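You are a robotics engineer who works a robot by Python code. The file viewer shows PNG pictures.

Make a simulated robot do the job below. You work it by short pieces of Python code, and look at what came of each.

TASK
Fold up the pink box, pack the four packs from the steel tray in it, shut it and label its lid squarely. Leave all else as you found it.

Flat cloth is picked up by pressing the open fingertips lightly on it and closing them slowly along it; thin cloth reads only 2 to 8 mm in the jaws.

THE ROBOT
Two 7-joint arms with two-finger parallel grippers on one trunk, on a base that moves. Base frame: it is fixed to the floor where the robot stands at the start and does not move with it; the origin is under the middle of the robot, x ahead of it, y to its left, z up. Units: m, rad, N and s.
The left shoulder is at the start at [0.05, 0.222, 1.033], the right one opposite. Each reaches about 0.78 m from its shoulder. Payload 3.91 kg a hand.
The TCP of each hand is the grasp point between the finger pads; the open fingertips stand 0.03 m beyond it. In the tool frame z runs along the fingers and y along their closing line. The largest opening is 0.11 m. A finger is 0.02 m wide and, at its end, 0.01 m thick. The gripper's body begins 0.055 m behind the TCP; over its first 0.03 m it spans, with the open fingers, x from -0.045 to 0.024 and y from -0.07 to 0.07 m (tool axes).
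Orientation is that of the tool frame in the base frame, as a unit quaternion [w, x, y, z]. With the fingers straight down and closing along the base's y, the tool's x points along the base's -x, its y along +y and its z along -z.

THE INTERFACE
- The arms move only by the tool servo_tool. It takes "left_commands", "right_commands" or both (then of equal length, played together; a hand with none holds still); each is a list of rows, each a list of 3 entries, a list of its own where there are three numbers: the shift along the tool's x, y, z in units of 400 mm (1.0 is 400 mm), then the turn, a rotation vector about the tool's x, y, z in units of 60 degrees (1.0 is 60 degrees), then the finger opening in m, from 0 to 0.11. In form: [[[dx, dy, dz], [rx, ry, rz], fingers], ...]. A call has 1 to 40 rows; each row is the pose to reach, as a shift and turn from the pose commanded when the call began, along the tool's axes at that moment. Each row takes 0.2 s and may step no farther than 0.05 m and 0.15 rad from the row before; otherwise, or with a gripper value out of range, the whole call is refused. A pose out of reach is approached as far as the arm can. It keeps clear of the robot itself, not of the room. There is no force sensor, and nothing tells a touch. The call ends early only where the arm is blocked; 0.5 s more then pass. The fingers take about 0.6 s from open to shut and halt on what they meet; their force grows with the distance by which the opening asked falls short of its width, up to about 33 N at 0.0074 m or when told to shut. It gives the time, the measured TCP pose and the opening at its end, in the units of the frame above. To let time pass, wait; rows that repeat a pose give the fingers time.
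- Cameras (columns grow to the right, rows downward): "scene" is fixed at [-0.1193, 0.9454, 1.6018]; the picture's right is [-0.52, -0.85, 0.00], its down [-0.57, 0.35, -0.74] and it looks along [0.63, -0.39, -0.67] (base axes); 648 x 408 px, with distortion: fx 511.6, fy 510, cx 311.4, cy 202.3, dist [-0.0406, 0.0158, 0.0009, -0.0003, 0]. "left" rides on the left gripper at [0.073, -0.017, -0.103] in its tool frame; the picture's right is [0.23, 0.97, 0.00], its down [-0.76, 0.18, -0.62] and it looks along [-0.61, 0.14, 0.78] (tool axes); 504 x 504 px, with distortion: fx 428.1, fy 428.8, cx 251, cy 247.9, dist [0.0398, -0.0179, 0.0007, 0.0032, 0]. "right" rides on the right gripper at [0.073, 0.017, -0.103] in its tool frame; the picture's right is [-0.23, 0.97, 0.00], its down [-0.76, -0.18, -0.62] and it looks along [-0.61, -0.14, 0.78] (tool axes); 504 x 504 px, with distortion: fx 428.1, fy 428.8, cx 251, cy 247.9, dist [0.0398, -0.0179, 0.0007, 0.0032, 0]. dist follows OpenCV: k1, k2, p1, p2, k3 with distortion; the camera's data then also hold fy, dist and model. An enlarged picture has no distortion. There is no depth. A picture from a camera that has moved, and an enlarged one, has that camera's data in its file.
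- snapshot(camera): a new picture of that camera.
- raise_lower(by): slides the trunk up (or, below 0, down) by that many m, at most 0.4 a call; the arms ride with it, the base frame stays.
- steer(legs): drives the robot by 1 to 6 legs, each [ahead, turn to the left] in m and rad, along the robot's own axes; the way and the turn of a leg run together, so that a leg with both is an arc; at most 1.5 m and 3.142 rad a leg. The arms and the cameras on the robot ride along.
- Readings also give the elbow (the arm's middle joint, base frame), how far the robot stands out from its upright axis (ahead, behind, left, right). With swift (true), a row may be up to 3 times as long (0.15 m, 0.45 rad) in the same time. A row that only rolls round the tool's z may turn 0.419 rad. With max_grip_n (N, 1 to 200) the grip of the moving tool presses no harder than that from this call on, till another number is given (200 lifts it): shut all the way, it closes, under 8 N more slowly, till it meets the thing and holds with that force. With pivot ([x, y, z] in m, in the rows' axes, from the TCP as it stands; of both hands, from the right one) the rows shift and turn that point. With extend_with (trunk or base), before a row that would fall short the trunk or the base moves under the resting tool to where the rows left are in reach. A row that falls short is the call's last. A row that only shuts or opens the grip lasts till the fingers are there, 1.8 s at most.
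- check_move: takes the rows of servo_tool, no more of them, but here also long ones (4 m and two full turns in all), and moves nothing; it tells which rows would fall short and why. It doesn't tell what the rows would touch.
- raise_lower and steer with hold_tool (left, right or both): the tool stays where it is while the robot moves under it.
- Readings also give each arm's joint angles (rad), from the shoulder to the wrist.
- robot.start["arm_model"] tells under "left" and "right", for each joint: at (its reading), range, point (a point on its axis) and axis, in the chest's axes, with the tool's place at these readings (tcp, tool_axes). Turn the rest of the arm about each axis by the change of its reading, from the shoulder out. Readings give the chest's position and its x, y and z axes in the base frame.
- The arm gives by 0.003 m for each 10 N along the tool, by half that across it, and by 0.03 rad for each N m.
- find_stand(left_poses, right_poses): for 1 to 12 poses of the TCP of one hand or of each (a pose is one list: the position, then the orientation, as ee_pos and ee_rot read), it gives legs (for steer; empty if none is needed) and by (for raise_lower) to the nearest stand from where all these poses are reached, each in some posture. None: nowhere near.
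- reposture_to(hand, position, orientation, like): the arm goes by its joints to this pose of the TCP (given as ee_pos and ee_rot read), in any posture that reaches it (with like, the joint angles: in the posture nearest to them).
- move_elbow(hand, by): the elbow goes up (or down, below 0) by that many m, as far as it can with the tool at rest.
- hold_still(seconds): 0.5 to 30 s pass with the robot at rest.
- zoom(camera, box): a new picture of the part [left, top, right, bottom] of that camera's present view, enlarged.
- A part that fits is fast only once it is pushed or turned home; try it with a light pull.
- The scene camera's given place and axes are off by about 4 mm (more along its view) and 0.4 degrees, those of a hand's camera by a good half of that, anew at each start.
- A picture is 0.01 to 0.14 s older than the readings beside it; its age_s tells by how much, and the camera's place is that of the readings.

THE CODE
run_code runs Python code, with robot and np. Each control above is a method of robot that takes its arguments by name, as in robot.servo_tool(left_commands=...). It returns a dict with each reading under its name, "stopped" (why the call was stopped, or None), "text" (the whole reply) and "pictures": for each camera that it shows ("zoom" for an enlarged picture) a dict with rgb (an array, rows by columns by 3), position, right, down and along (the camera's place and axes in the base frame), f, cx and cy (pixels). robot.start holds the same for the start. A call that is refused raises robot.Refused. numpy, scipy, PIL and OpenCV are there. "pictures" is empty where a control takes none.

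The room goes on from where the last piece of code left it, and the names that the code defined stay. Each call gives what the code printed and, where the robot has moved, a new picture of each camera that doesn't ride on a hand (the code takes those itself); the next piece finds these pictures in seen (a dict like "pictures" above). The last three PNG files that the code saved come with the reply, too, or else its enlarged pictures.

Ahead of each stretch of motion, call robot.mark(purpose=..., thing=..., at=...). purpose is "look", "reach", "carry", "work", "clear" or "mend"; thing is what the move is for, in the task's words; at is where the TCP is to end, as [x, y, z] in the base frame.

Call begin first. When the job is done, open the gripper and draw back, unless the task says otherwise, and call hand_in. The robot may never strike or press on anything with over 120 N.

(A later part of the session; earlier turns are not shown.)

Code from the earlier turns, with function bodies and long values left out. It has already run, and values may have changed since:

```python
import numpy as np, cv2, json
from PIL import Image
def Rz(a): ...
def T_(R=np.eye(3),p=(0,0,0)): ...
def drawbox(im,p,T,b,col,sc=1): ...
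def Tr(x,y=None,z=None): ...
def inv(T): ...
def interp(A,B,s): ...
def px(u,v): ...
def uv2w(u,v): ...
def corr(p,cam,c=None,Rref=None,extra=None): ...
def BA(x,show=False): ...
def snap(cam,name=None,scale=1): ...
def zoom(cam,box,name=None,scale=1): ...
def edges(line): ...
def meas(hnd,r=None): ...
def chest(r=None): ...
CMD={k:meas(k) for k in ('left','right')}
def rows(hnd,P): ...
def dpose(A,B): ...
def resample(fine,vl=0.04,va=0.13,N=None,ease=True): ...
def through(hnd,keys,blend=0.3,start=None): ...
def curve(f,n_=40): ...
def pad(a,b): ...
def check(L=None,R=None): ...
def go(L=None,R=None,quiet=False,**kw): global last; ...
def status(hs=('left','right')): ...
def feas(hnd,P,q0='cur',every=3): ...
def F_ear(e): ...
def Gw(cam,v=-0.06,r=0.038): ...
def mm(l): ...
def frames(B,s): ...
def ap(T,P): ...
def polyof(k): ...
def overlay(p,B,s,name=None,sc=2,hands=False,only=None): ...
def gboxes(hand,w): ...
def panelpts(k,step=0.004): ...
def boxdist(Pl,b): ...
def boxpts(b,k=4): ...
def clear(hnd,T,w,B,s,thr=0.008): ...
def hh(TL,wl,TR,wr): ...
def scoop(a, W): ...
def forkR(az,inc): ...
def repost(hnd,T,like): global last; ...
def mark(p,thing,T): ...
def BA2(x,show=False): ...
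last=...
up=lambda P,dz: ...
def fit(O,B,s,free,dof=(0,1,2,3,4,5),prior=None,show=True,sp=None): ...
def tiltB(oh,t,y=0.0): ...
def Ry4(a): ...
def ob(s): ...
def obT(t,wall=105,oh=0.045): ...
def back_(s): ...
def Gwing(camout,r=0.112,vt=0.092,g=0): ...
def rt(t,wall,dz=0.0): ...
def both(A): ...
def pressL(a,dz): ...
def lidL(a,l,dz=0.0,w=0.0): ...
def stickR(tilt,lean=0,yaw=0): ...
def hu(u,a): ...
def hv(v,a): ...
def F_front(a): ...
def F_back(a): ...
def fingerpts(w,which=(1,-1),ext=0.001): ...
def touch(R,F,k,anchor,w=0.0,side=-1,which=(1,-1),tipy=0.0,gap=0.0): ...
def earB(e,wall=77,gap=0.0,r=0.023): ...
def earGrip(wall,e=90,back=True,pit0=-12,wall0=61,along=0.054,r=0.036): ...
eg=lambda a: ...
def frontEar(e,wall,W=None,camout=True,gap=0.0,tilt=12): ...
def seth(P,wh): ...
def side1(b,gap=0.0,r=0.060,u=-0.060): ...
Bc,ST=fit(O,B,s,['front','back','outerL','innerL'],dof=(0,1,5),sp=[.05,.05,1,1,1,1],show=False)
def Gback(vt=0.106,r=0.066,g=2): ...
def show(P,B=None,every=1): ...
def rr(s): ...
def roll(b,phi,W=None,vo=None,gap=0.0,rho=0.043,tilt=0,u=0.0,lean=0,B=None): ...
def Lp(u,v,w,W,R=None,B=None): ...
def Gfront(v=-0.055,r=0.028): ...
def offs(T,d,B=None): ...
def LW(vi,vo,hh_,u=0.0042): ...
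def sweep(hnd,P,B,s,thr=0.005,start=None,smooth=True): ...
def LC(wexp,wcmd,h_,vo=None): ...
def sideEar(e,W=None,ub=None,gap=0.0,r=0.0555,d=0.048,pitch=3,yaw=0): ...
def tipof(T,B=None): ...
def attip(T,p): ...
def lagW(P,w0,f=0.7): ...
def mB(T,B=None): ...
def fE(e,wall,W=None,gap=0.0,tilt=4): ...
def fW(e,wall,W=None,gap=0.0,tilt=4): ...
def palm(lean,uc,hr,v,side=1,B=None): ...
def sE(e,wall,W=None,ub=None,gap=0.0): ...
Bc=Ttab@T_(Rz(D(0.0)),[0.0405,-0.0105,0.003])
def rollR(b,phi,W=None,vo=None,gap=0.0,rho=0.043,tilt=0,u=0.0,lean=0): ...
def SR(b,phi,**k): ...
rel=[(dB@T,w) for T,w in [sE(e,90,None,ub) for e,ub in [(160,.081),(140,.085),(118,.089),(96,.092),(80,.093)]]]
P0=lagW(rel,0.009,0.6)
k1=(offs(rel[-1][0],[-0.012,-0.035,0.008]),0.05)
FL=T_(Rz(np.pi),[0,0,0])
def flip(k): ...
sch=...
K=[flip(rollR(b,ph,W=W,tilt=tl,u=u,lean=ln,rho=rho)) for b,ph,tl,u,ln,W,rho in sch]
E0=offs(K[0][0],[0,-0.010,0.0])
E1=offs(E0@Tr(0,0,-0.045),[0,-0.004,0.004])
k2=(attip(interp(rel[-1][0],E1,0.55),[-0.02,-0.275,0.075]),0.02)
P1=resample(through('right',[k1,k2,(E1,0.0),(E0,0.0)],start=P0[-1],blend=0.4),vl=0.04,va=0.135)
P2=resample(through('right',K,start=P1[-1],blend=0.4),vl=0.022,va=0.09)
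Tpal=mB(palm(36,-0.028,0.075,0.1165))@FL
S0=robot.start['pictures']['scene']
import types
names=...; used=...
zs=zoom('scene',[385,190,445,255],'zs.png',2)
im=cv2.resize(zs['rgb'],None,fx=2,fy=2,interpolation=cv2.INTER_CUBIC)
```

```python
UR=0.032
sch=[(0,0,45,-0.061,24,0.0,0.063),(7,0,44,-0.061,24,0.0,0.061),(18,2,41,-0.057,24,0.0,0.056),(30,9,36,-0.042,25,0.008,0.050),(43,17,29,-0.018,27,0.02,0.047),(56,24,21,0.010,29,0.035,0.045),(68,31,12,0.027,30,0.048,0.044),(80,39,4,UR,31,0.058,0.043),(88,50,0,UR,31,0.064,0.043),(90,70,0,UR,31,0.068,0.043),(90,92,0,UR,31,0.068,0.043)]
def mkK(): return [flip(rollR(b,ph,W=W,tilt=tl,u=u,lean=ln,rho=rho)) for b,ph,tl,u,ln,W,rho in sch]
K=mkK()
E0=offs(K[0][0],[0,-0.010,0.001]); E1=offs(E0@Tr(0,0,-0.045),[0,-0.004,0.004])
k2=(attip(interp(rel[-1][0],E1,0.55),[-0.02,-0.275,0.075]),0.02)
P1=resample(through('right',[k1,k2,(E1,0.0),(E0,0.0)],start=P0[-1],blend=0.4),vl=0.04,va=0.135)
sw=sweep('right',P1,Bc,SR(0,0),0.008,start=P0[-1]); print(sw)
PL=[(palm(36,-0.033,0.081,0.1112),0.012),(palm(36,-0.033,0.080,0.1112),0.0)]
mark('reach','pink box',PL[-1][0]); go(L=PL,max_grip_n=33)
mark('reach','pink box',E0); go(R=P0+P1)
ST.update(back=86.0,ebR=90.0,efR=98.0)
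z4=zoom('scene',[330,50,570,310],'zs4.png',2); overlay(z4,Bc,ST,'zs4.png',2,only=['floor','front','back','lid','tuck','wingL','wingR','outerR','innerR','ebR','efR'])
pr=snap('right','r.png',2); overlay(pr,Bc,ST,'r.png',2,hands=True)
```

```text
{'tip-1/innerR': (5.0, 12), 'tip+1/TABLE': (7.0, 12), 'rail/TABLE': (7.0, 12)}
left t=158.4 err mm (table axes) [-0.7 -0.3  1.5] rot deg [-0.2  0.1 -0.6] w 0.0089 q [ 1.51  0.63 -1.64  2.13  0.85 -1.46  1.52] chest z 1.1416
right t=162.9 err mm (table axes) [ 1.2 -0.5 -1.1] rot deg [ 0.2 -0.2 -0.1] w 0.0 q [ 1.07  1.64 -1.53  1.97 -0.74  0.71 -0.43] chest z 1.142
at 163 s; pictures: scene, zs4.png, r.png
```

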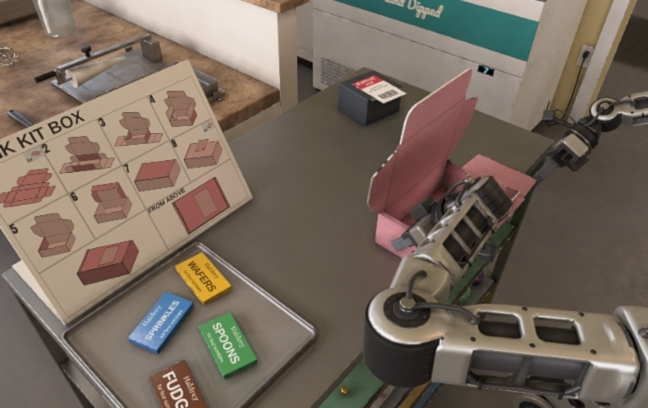

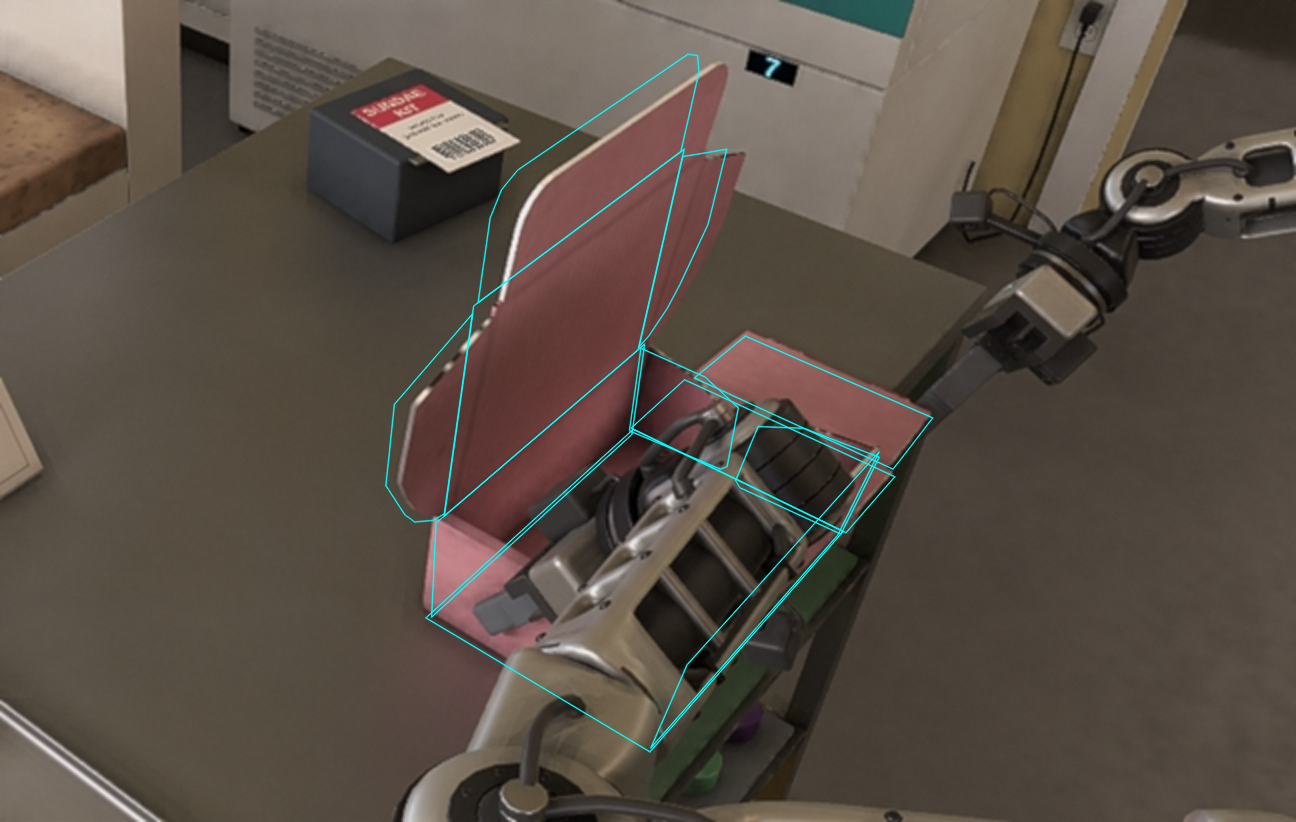

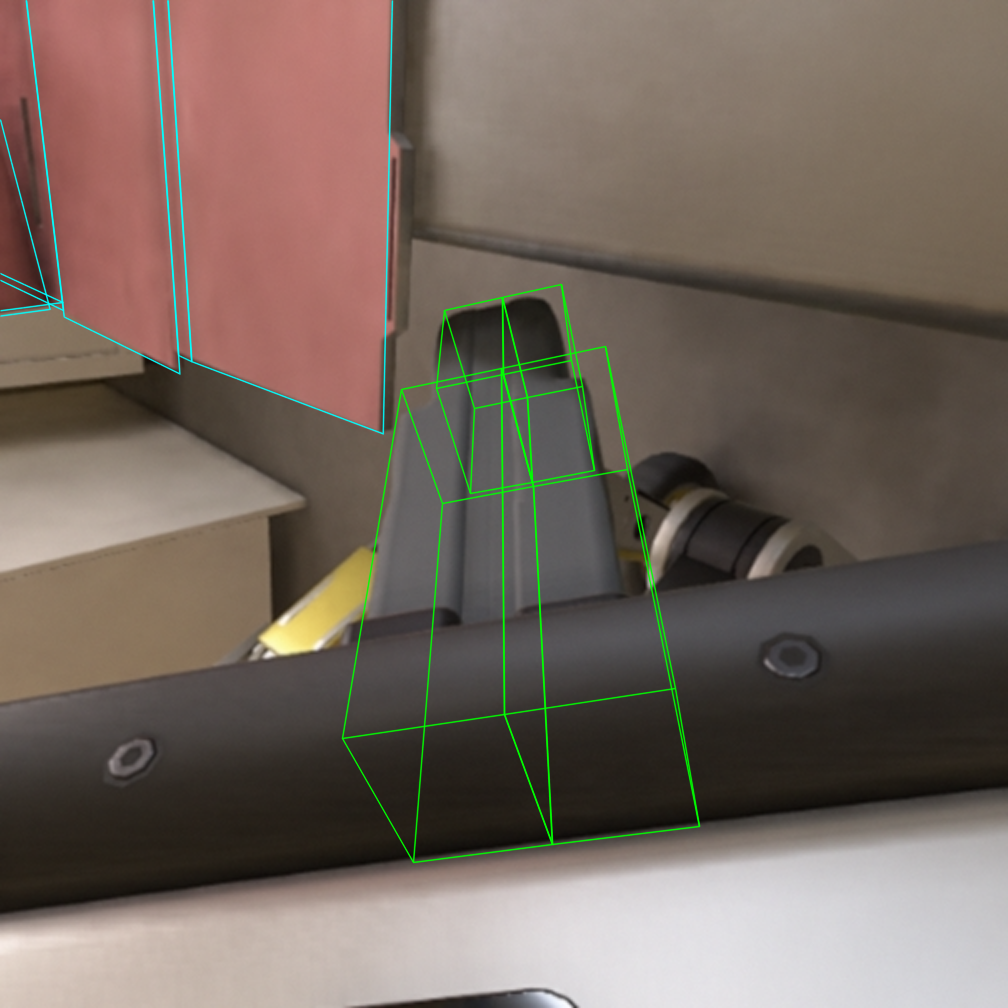

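```python
mark('work','pink box',CMD['left'])
go(L=[(CMD['left'],0.014)])
ST.update(back=89.3,lid=4.5)
z4=zoom('scene',[330,50,570,310],'zs4.png',2); overlay(z4,Bc,ST,'zs4.png',2,only=['floor','front','back','lid','tuck','wingL','wingR','outerR','innerR','ebR','efR'])
z5=zoom('scene',[420,80,540,200],'zs5.png',2)
```

```text
left t=163.9 err mm (table axes) [ 0.7 -0.8 -0.5] rot deg [-0.   0.2  0.1] w 0.0139 q [ 1.51  0.63 -1.64  2.12  0.84 -1.46  1.54] chest z 1.142
at 164 s; pictures: scene, zs4.png, zs5.png
```

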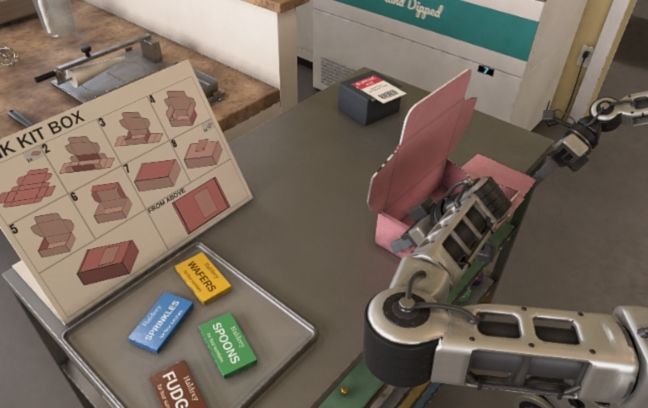

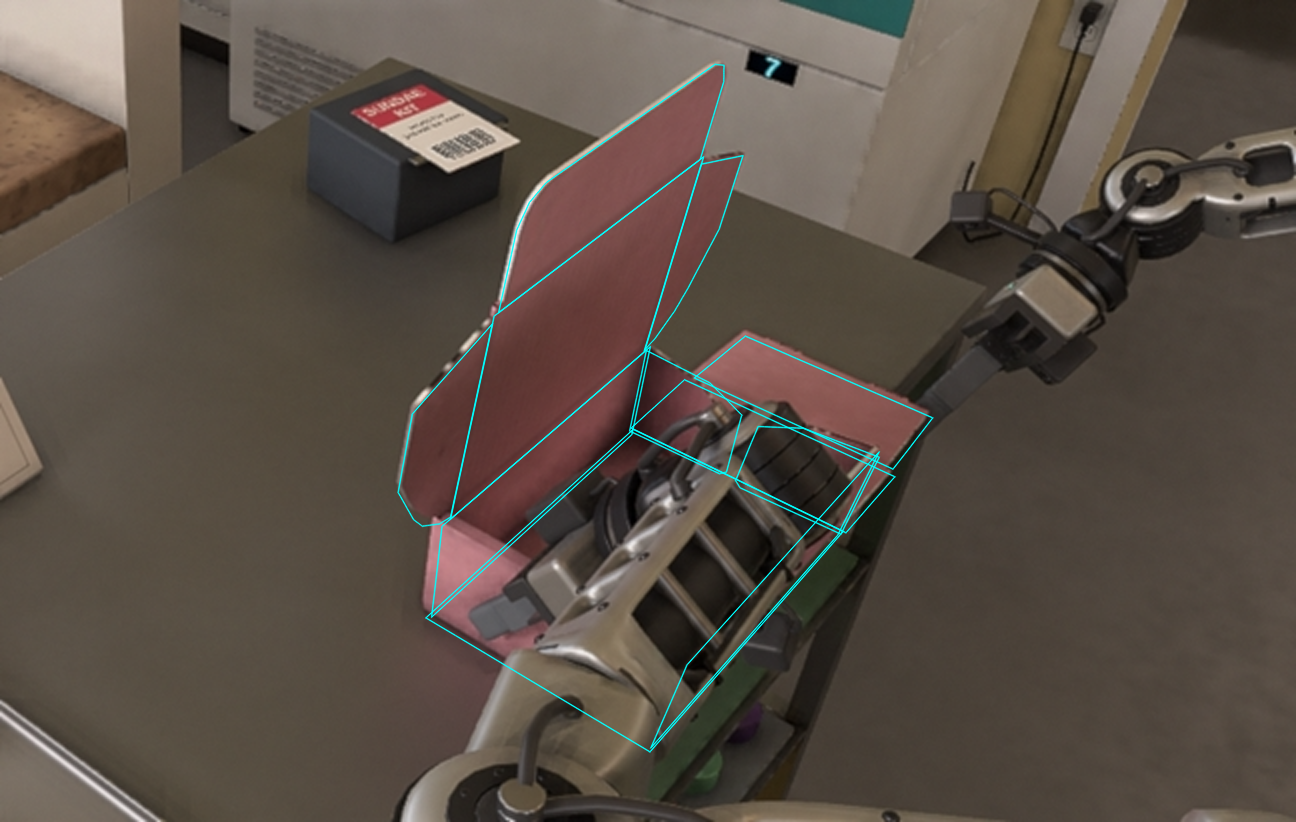

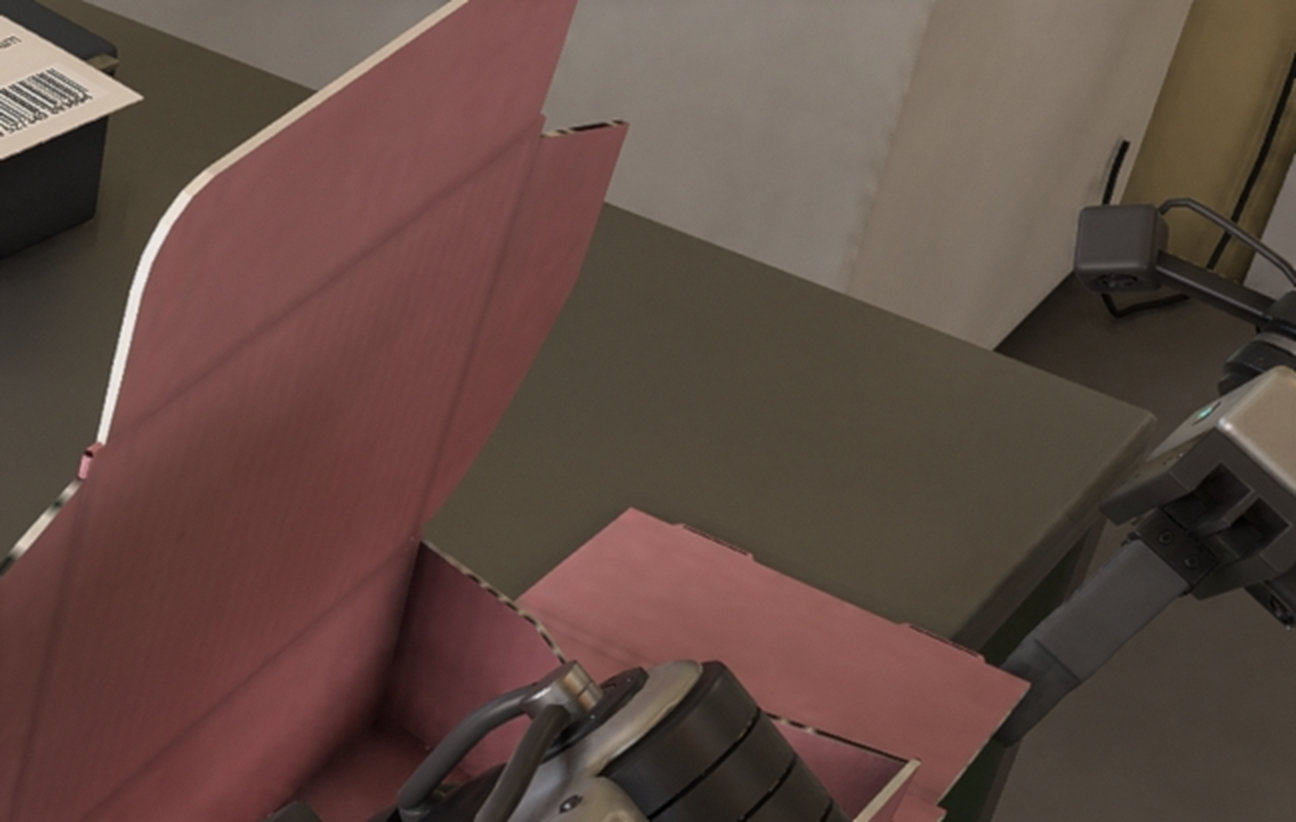

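```python
K=mkK()
Kmid=(interp(K[5][0],K[6][0],0.6),0.043)
P2=resample(through('right',K[:6]+[Kmid],blend=0.4),vl=0.022,va=0.09)
P2=[(CMD['right'],0.0)]+P2 if False else P2
print(len(P2))
go(L=[(CMD['left'],0.0)],quiet=True)
mark('work','pink box',P2[-1][0]); go(R=P2); status(['left'])
ST.update(outerR=63.0,rimR=14.0,innerR=14.0)
z5=zoom('scene',[420,80,540,200],'zs5.png',2); overlay(z5,Bc,ST,'zs4.png',2,only=['wingR','outerR','innerR','ebR','efR','front'])
pr=snap('right','r.png',2); overlay(pr,Bc,ST,'r.png',2)
```

```text
11
right t=167.1 err mm (table axes) [ 3.4 -6.6  3.7] rot deg [ 0.2 -0.3 -0.4] w 0.0409 q [ 1.42  1.19 -1.21  2.18 -1.78  1.27  0.97] chest z 1.145
left t=167.1 err mm (table axes) [ 1.8  5.9 -0.9] rot deg [-0.7  0.3  1.6] w 0.0095 q [ 1.5   0.64 -1.64  2.12  0.84 -1.46  1.55] chest z 1.145
at 167 s; pictures: scene, zs5.png, zs4.png, r.png
```

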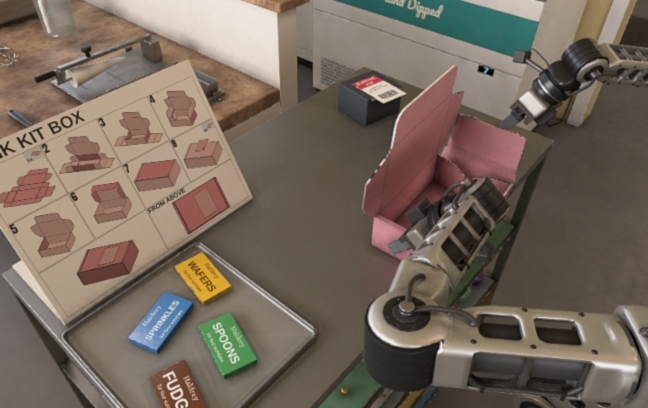

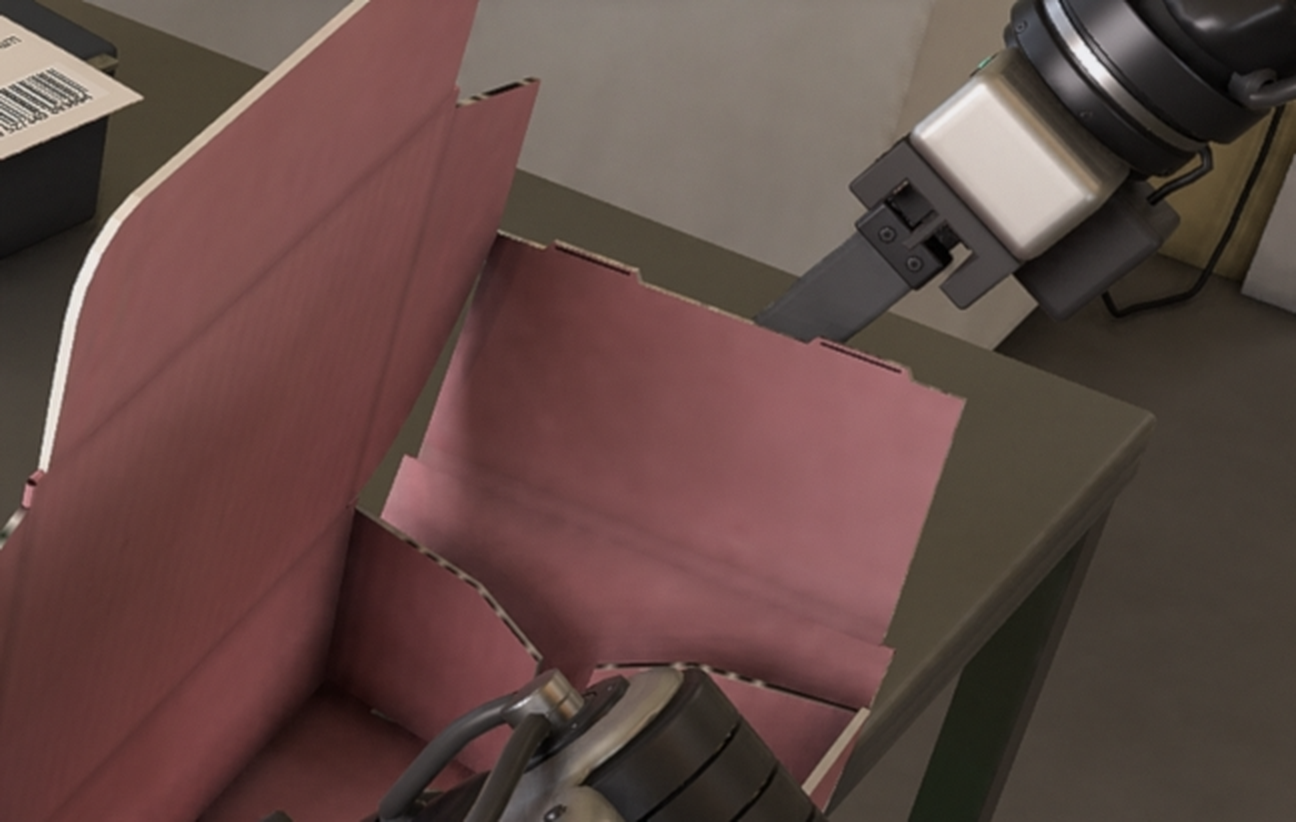

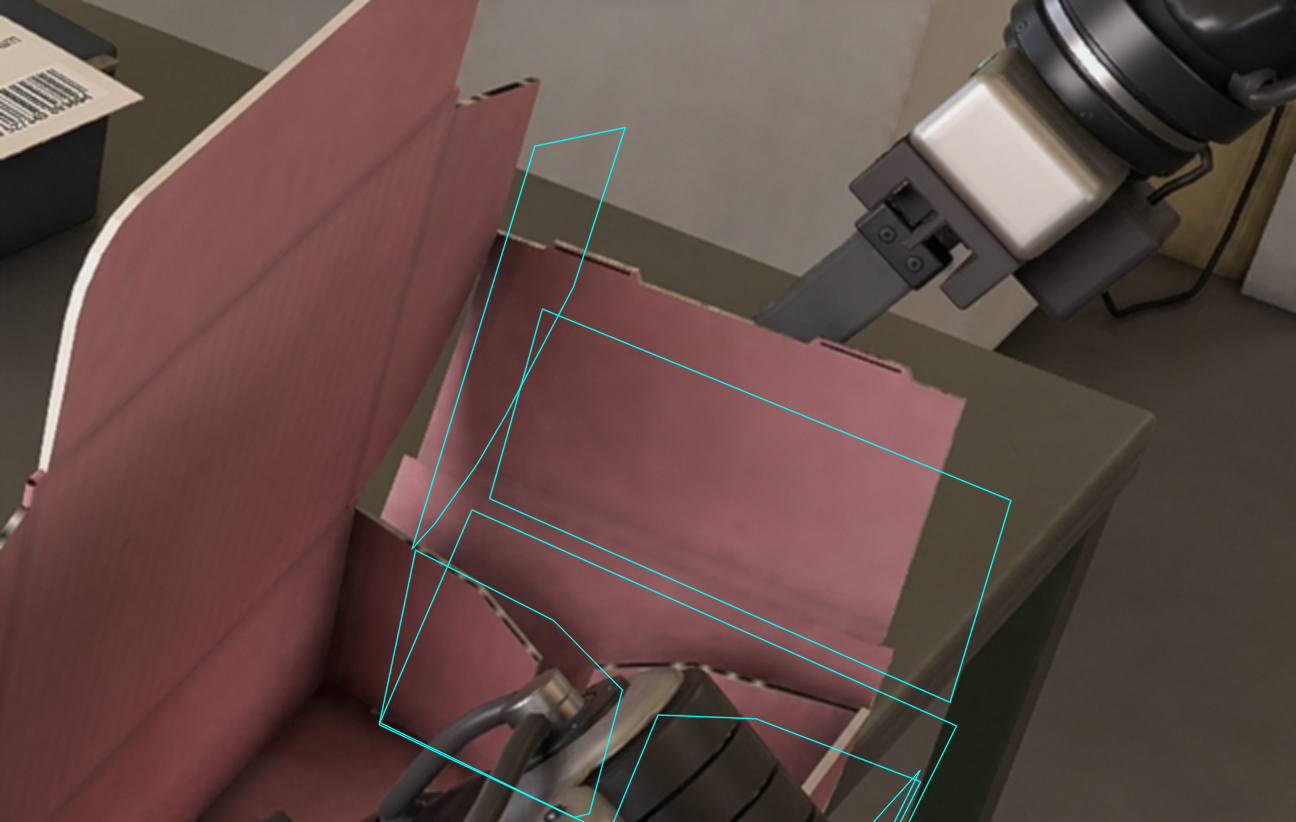

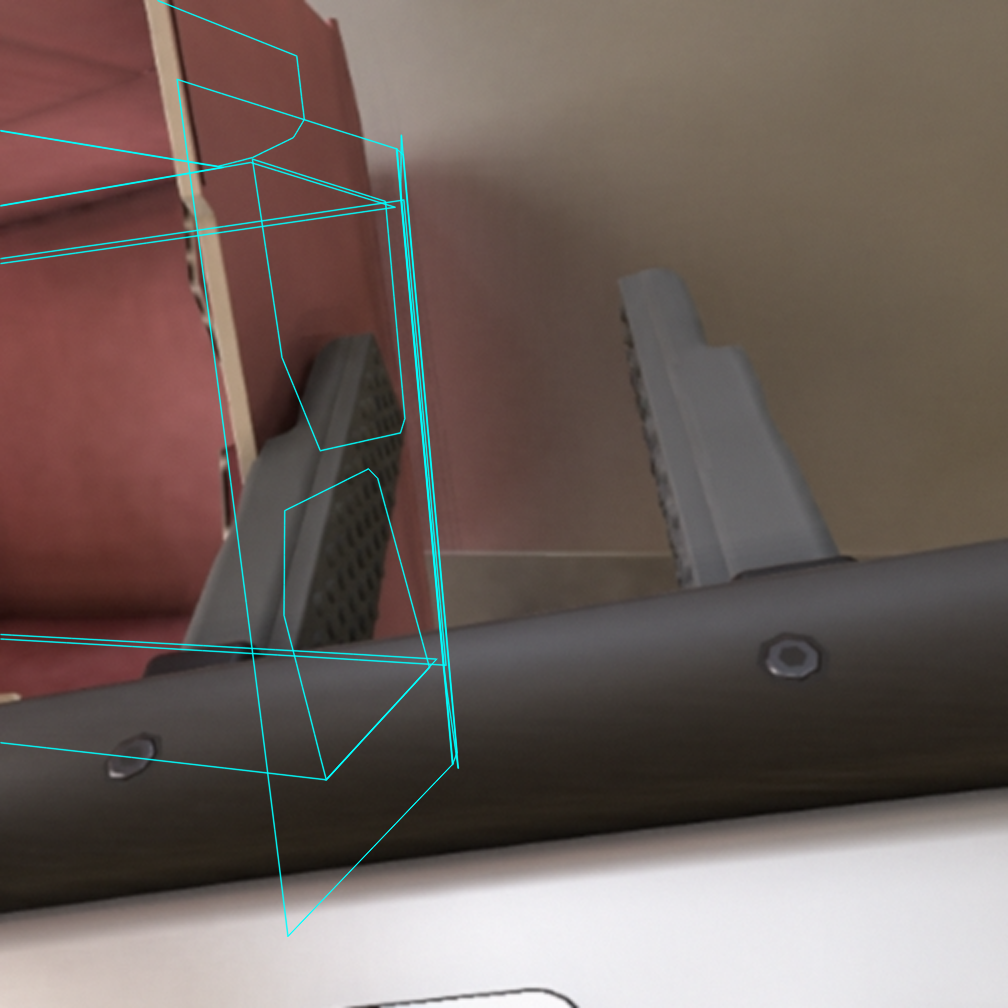

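```python
c=CMD['right']
PR=[(offs(c,[-0.004,-0.010,-0.001]),0.041),(offs(c,[-0.012,-0.024,-0.004]),0.038),(offs(c,[-0.017,-0.036,-0.007]),0.035)]
mark('mend','pink box',PR[-1][0]); go(R=PR); status(['left'])
z5=zoom('scene',[420,80,540,200],'zs5.png',2)
z4=zoom('scene',[330,50,570,310],'zs4.png',2)
pr=snap('right','r.png',2)
```

```text
right t=168.3 err mm (table axes) [ 0.9  0.4 -0.1] rot deg [ 0.2 -0.2  0.2] w 0.0346 q [ 1.37  1.33 -1.2   2.24 -1.73  1.21  0.88] chest z 1.1449
left t=168.3 err mm (table axes) [ 0.1 -0.5  0.1] rot deg [ 0.1  0.2 -0.2] w 0.0089 q [ 1.5   0.62 -1.65  2.12  0.83 -1.46  1.54] chest z 1.1449
at 168 s; pictures: scene, zs5.png, zs4.png, r.png
```

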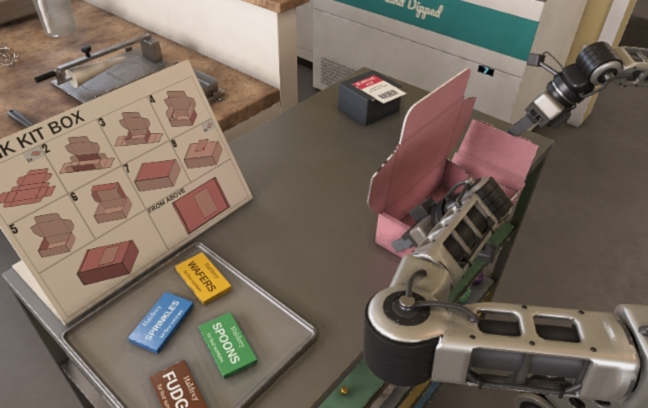

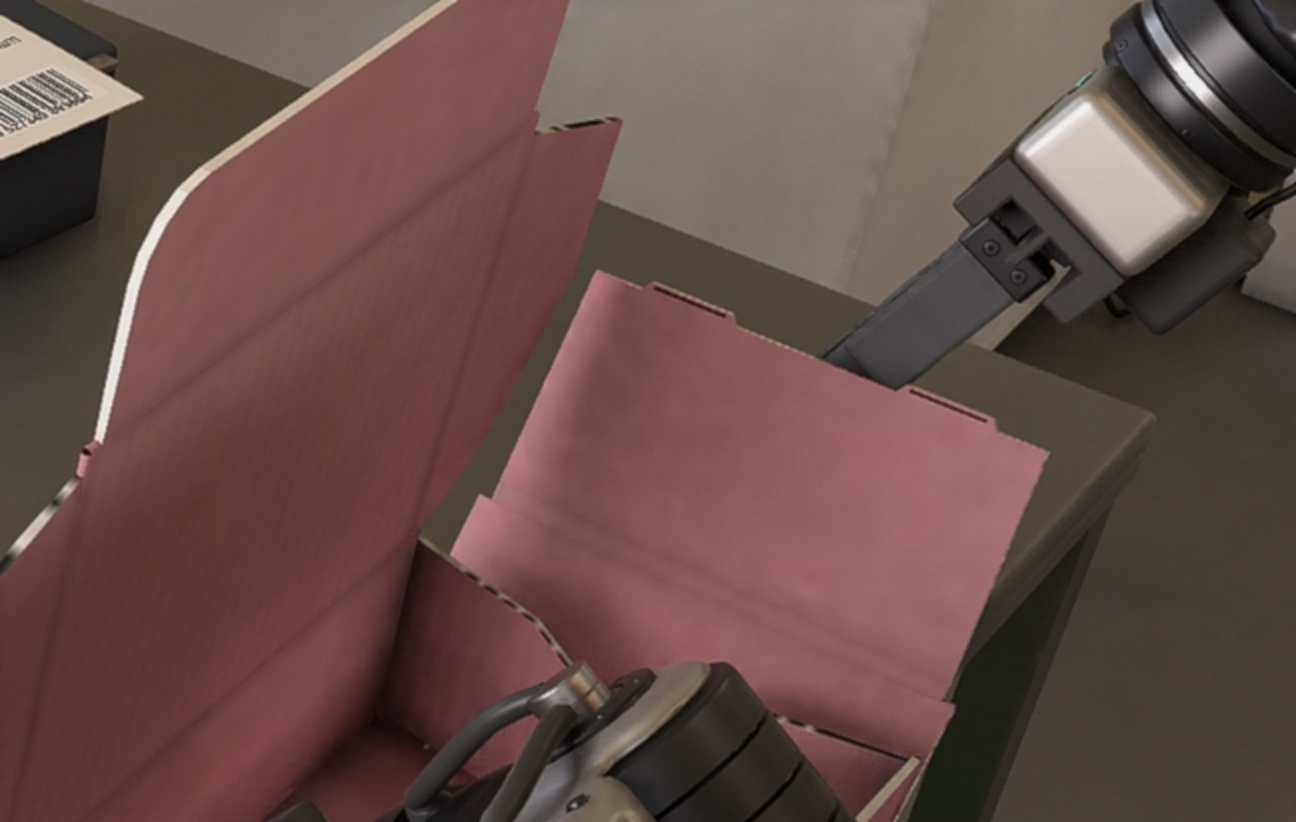

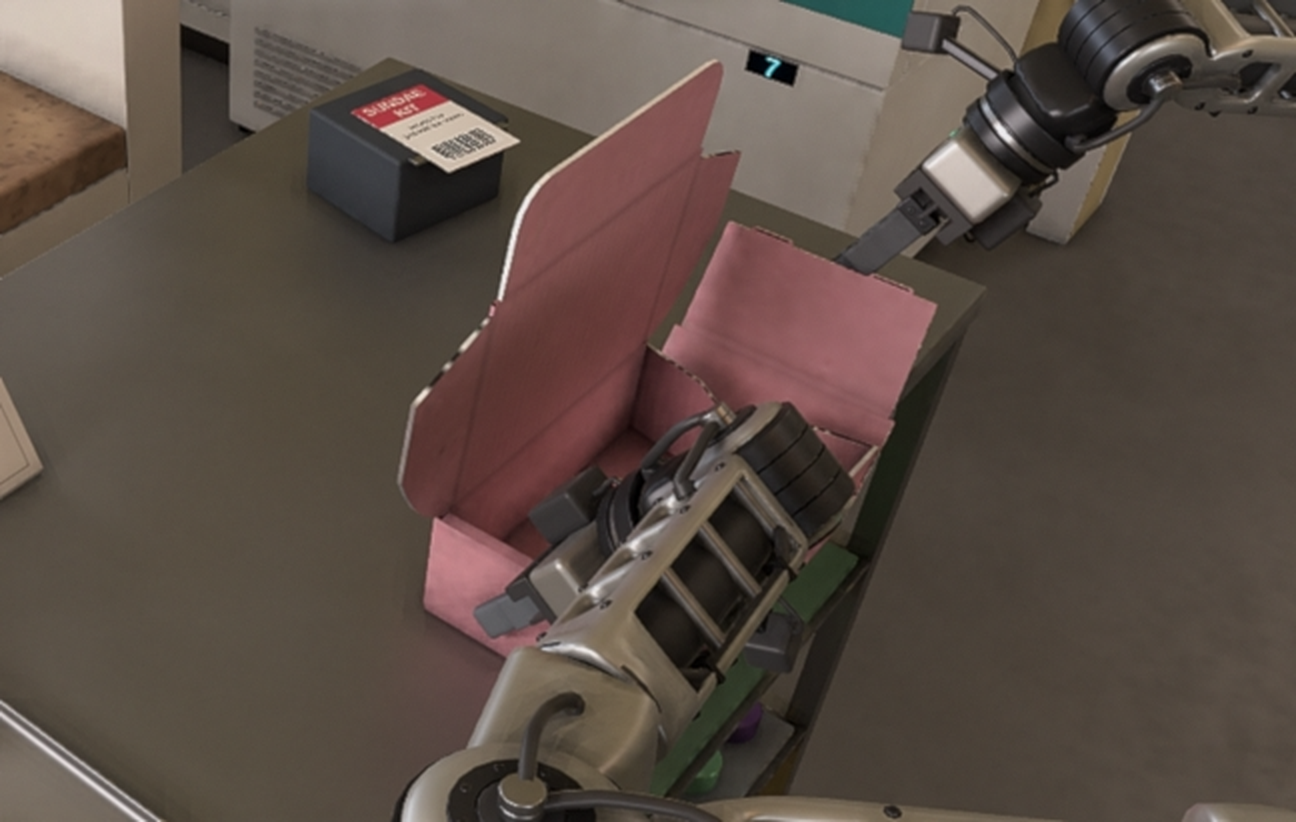

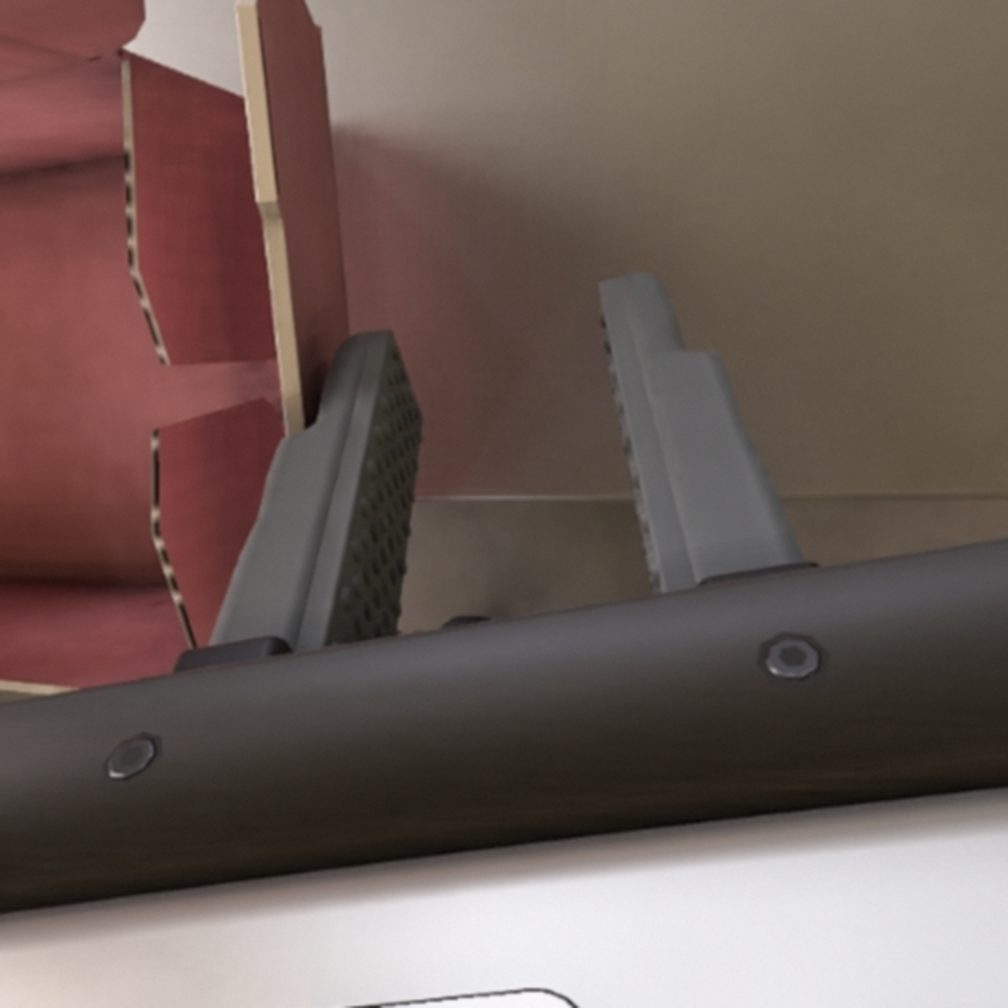

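```python
ST.update(outerR=47.0,rimR=8.0,innerR=8.0)
c=CMD['right']; print(tipof(c)*1000)
Fw=frames(Bc,ST)['wingR']
R=c[:3,:3]
Tw=touch(R,Fw,'wingR',(0.238,0.157),w=0.0,side=1)
print(tipof(Tw)*1000)
keys=[(offs(c,[0,-0.018,0.018]),0.028),(attip(c,[0.012,-0.225,0.150]),0.012),(offs(Tw,[-0.022,-0.004,0]),0.0),(Tw,0.0)]
P=resample(through('right',keys,blend=0.4),vl=0.035,ease=False)+[(offs(Tw,[0.008,0,0]),0.0),(offs(Tw,[0.014,0,0]),0.0)]
show(P); print(sweep('right',P[:-2],Bc,ST,0.008))
print(clear('right',P[-1][0],0.0,Bc,dict(ST,lid=-4.5),0.02))
r=check(R=P)
```

```text
[   6.6126 -220.6667  100.4777]
[  60.0114 -157.      158.8174]
0 [   8. -235.  124.] z [ 0.48  0.27 -0.84] x [ 0.87 -0.    0.49] w 0.025
1 [  14. -221.  147.] z [ 0.48  0.27 -0.84] x [ 0.87 -0.    0.49] w 0.013
2 [  24. -196.  154.] z [ 0.48  0.27 -0.84] x [ 0.87 -0.    0.49] w 0.006
3 [  36. -170.  158.] z [ 0.48  0.27 -0.84] x [ 0.87 -0.    0.49] w 0.002
4 [  60. -157.  159.] z [ 0.48  0.27 -0.84] x [ 0.87 -0.    0.49] w 0.000
5 [  68. -157.  159.] z [ 0.48  0.27 -0.84] x [ 0.87 -0.    0.49] w 0.000
6 [  74. -157.  159.] z [ 0.48  0.27 -0.84] x [ 0.87 -0.    0.49] w 0.000
{'tip-1/innerR': (-3.0, 0), 'tip+1/wingR': (1.0, 4), 'tip-1/wingR': (2.0, 4)}
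['tip+1/wingR 1', 'fing+1/wingR 13', 'tip-1/wingR 2', 'fing-1/wingR 15']
every row is in reach
at 168 s; pictures: scene
```

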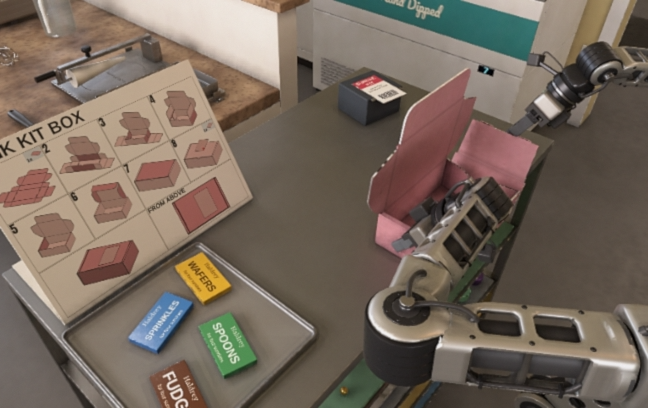

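```python
back_=resample(through('right',[(offs(Tw,[-0.02,-0.015,0]),0.0),(attip(c,[0.018,-0.262,0.138]),0.02)],start=P[-1],blend=0.4),vl=0.038)
mark('mend','pink box',P[-1][0]); go(R=P+back_); status(['left'])
ST.update(outerR=39.0,lid=0.0,wingR=-4.0)
z5=zoom('scene',[420,80,540,200],'zs5.png',2)
z4=zoom('scene',[330,50,570,310],'zs4.png',2); overlay(z4,Bc,ST,'zs4.png',2,only=['floor','front','back','lid','tuck','wingL','wingR','outerR','innerR','ebR','efR'])
pr=snap('right','r.png',2); overlay(pr,Bc,ST,'r.png',2)
```

```text
right t=171.1 err mm (table axes) [ 2.1 -0.3  0.6] rot deg [-0.  -0.1  0. ] w 0.0201 q [ 1.46  1.38 -1.14  2.12 -1.57  1.29  0.7 ] chest z 1.1418
left t=171.1 err mm (table axes) [ 0.5 -0.2  0.1] rot deg [-0.   0.1  0.2] w 0.0089 q [ 1.51  0.62 -1.65  2.12  0.84 -1.46  1.54] chest z 1.1418
at 171 s; pictures: scene, zs5.png, zs4.png, r.png
```

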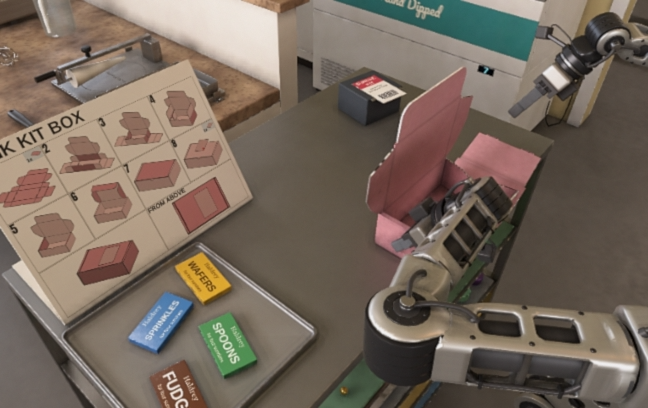

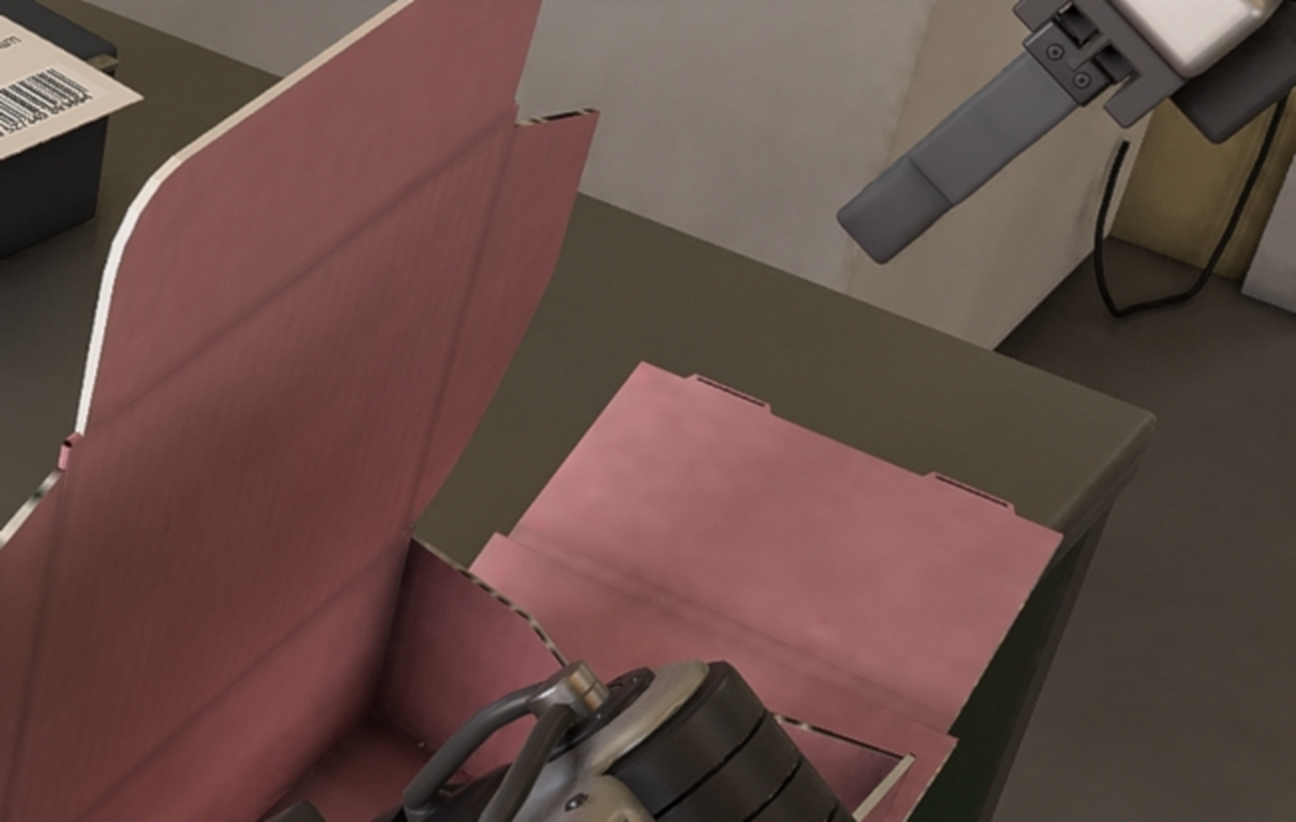

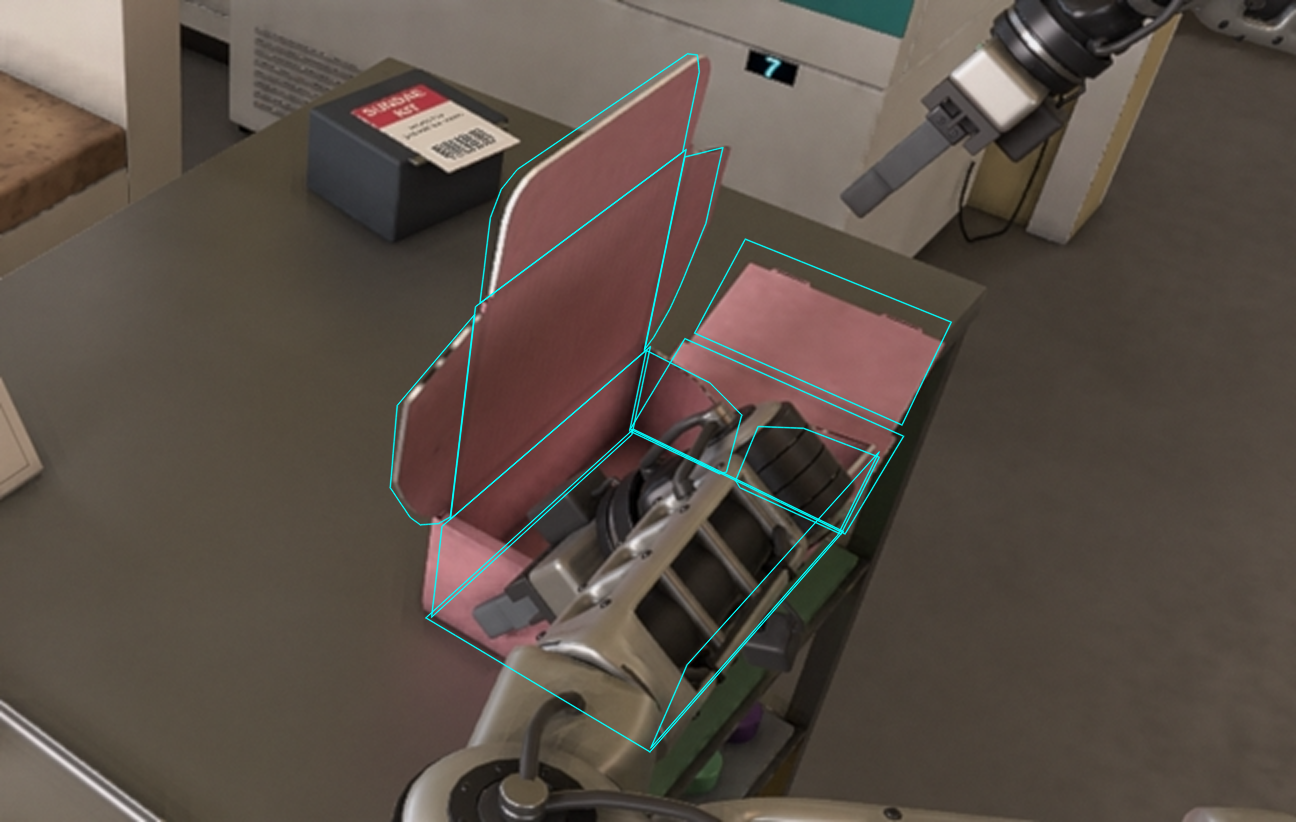

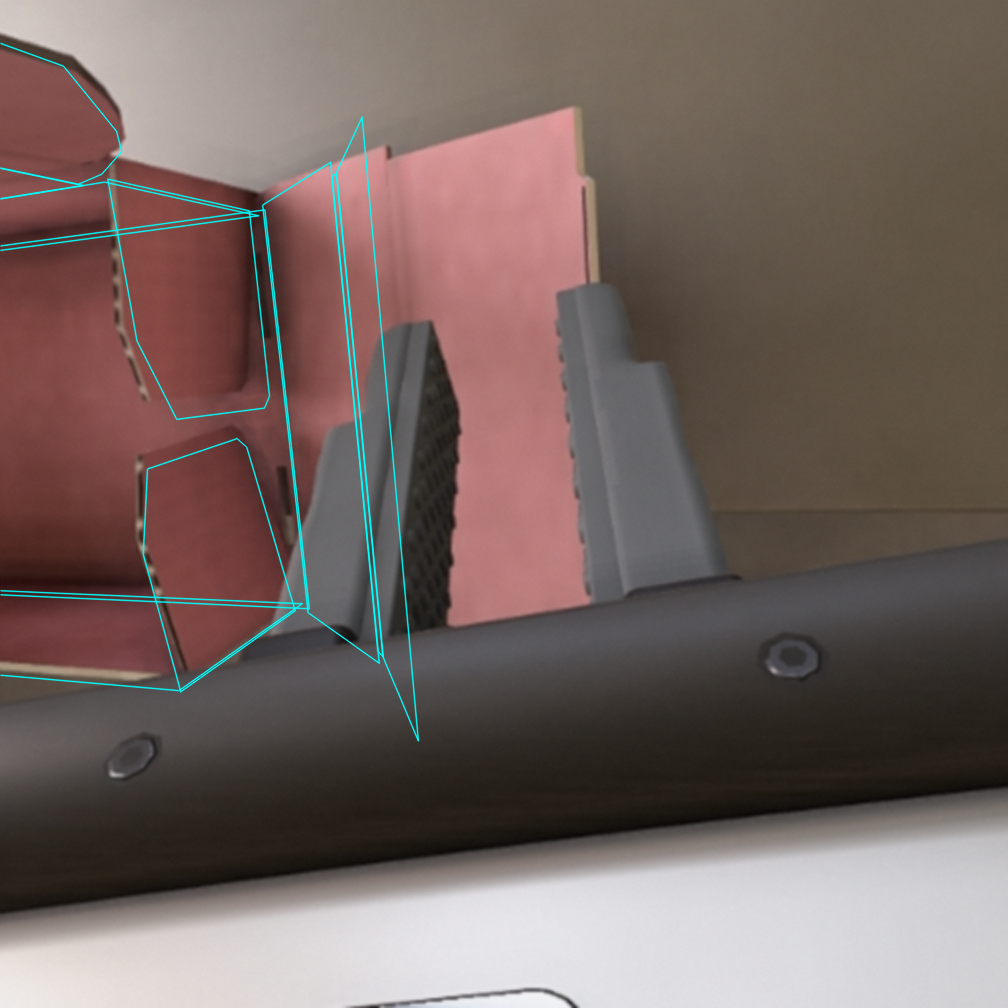

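```python
O=[(z5,2,'innerR',(71.5,270),(642,362)),(z5,2,'innerR',(-71.5,270),(1062,536)),(z5,2,'outerR',(78.5,193),(498,533)),(z5,2,'outerR',(-78.5,193),(956,741)),
(z5,2,'wingR',(272,171.8),(599,113)),(z5,2,'wingR',(217,171.8),(553,272)),(z5,2,'lid',(299,-108),(519,108)),(z5,2,'lid',(299,108),(80,438)),(z5,2,'front',(-150.2,-116),(906,757)),(z5,2,'back',(151,-116),(413,532)),
(pr,2,'innerR',(71.5,270),(573,108)),(pr,2,'innerR',(56,270),(581,176)),(pr,2,'outerR',(78.5,193),(386,147)),(pr,2,'floor',(76.7,-120),(260,193)),(pr,2,'back',(151,-116),(113,160)),(pr,2,'floor',(-25,-112),(281,467))]
B1,S1=fit(O,Bc,dict(ST,outerR=28,rimR=4,innerR=4),['back','lid','wingR','outerR','rimR','front'],dof=(0,1,2,3,4,5))
B2,S2=fit(O,Bc,dict(ST,outerR=28,rimR=4,innerR=4),['back','lid','wingR','outerR','rimR','front'],dof=(0,1,5),show=False)
for B_,S_ in ((B1,S1),(B2,S2)):
    Fw=inv(B_)@frames(B_,S_)['wingR']; print((ap(Fw,[[0.181,0.150,0],[0.210,0.167,0],[0.217,0.1718,0],[0.225,0.12,0]])*1000).round(1).tolist())
```

```text
innerR [ 71.5 270. ] 1.3
  innerR [-71.5 270. ] 1.4
  outerR [ 78.5 193. ] 1.5
  outerR [-78.5 193. ] 1.4
  wingR [272.  171.8] 1.1
  wingR [217.  171.8] 0.3
  lid [ 299. -108.] 0.9
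  lid [299. 108.] 1.2
  front [-150.2 -116. ] 0.9
  back [ 151. -116.] 1.0
  innerR [ 71.5 270. ] 0.5
  innerR [ 56. 270.] 1.4
  outerR [ 78.5 193. ] 0.7
  floor [  76.7 -120. ] 3.2
  back [ 151. -116.] 0.3
  floor [ -25. -112.] 1.0
box in table frame mm [ 45.  -13.6   4.6] rot deg [ 0.9 -0.1  0.3] {'back': np.float64(88.9), 'lid': np.float64(3.5), 'wingR': np.float64(-1.7), 'outerR': np.float64(27.4), 'rimR': np.float64(-3.5), 'front': np.float64(85.4)}
box in table frame mm [ 46.  -13.8   3. ] rot deg [ 0.   0.  -0.1] {'back': np.float64(89.3), 'lid': np.float64(3.3), 'wingR': np.float64(-1.6), 'outerR': np.float64(26.6), 'rimR': np.float64(-3.4), 'front': np.float64(84.9)}
[[76.6, -150.0, 102.8], [75.9, -167.0, 131.7], [75.7, -171.8, 138.7], [73.8, -120.0, 146.7]]
[[75.9, -150.0, 102.7], [75.0, -167.0, 131.7], [74.8, -171.8, 138.7], [73.0, -120.0, 146.7]]
at 171 s; pictures: none, as the robot has not moved
```

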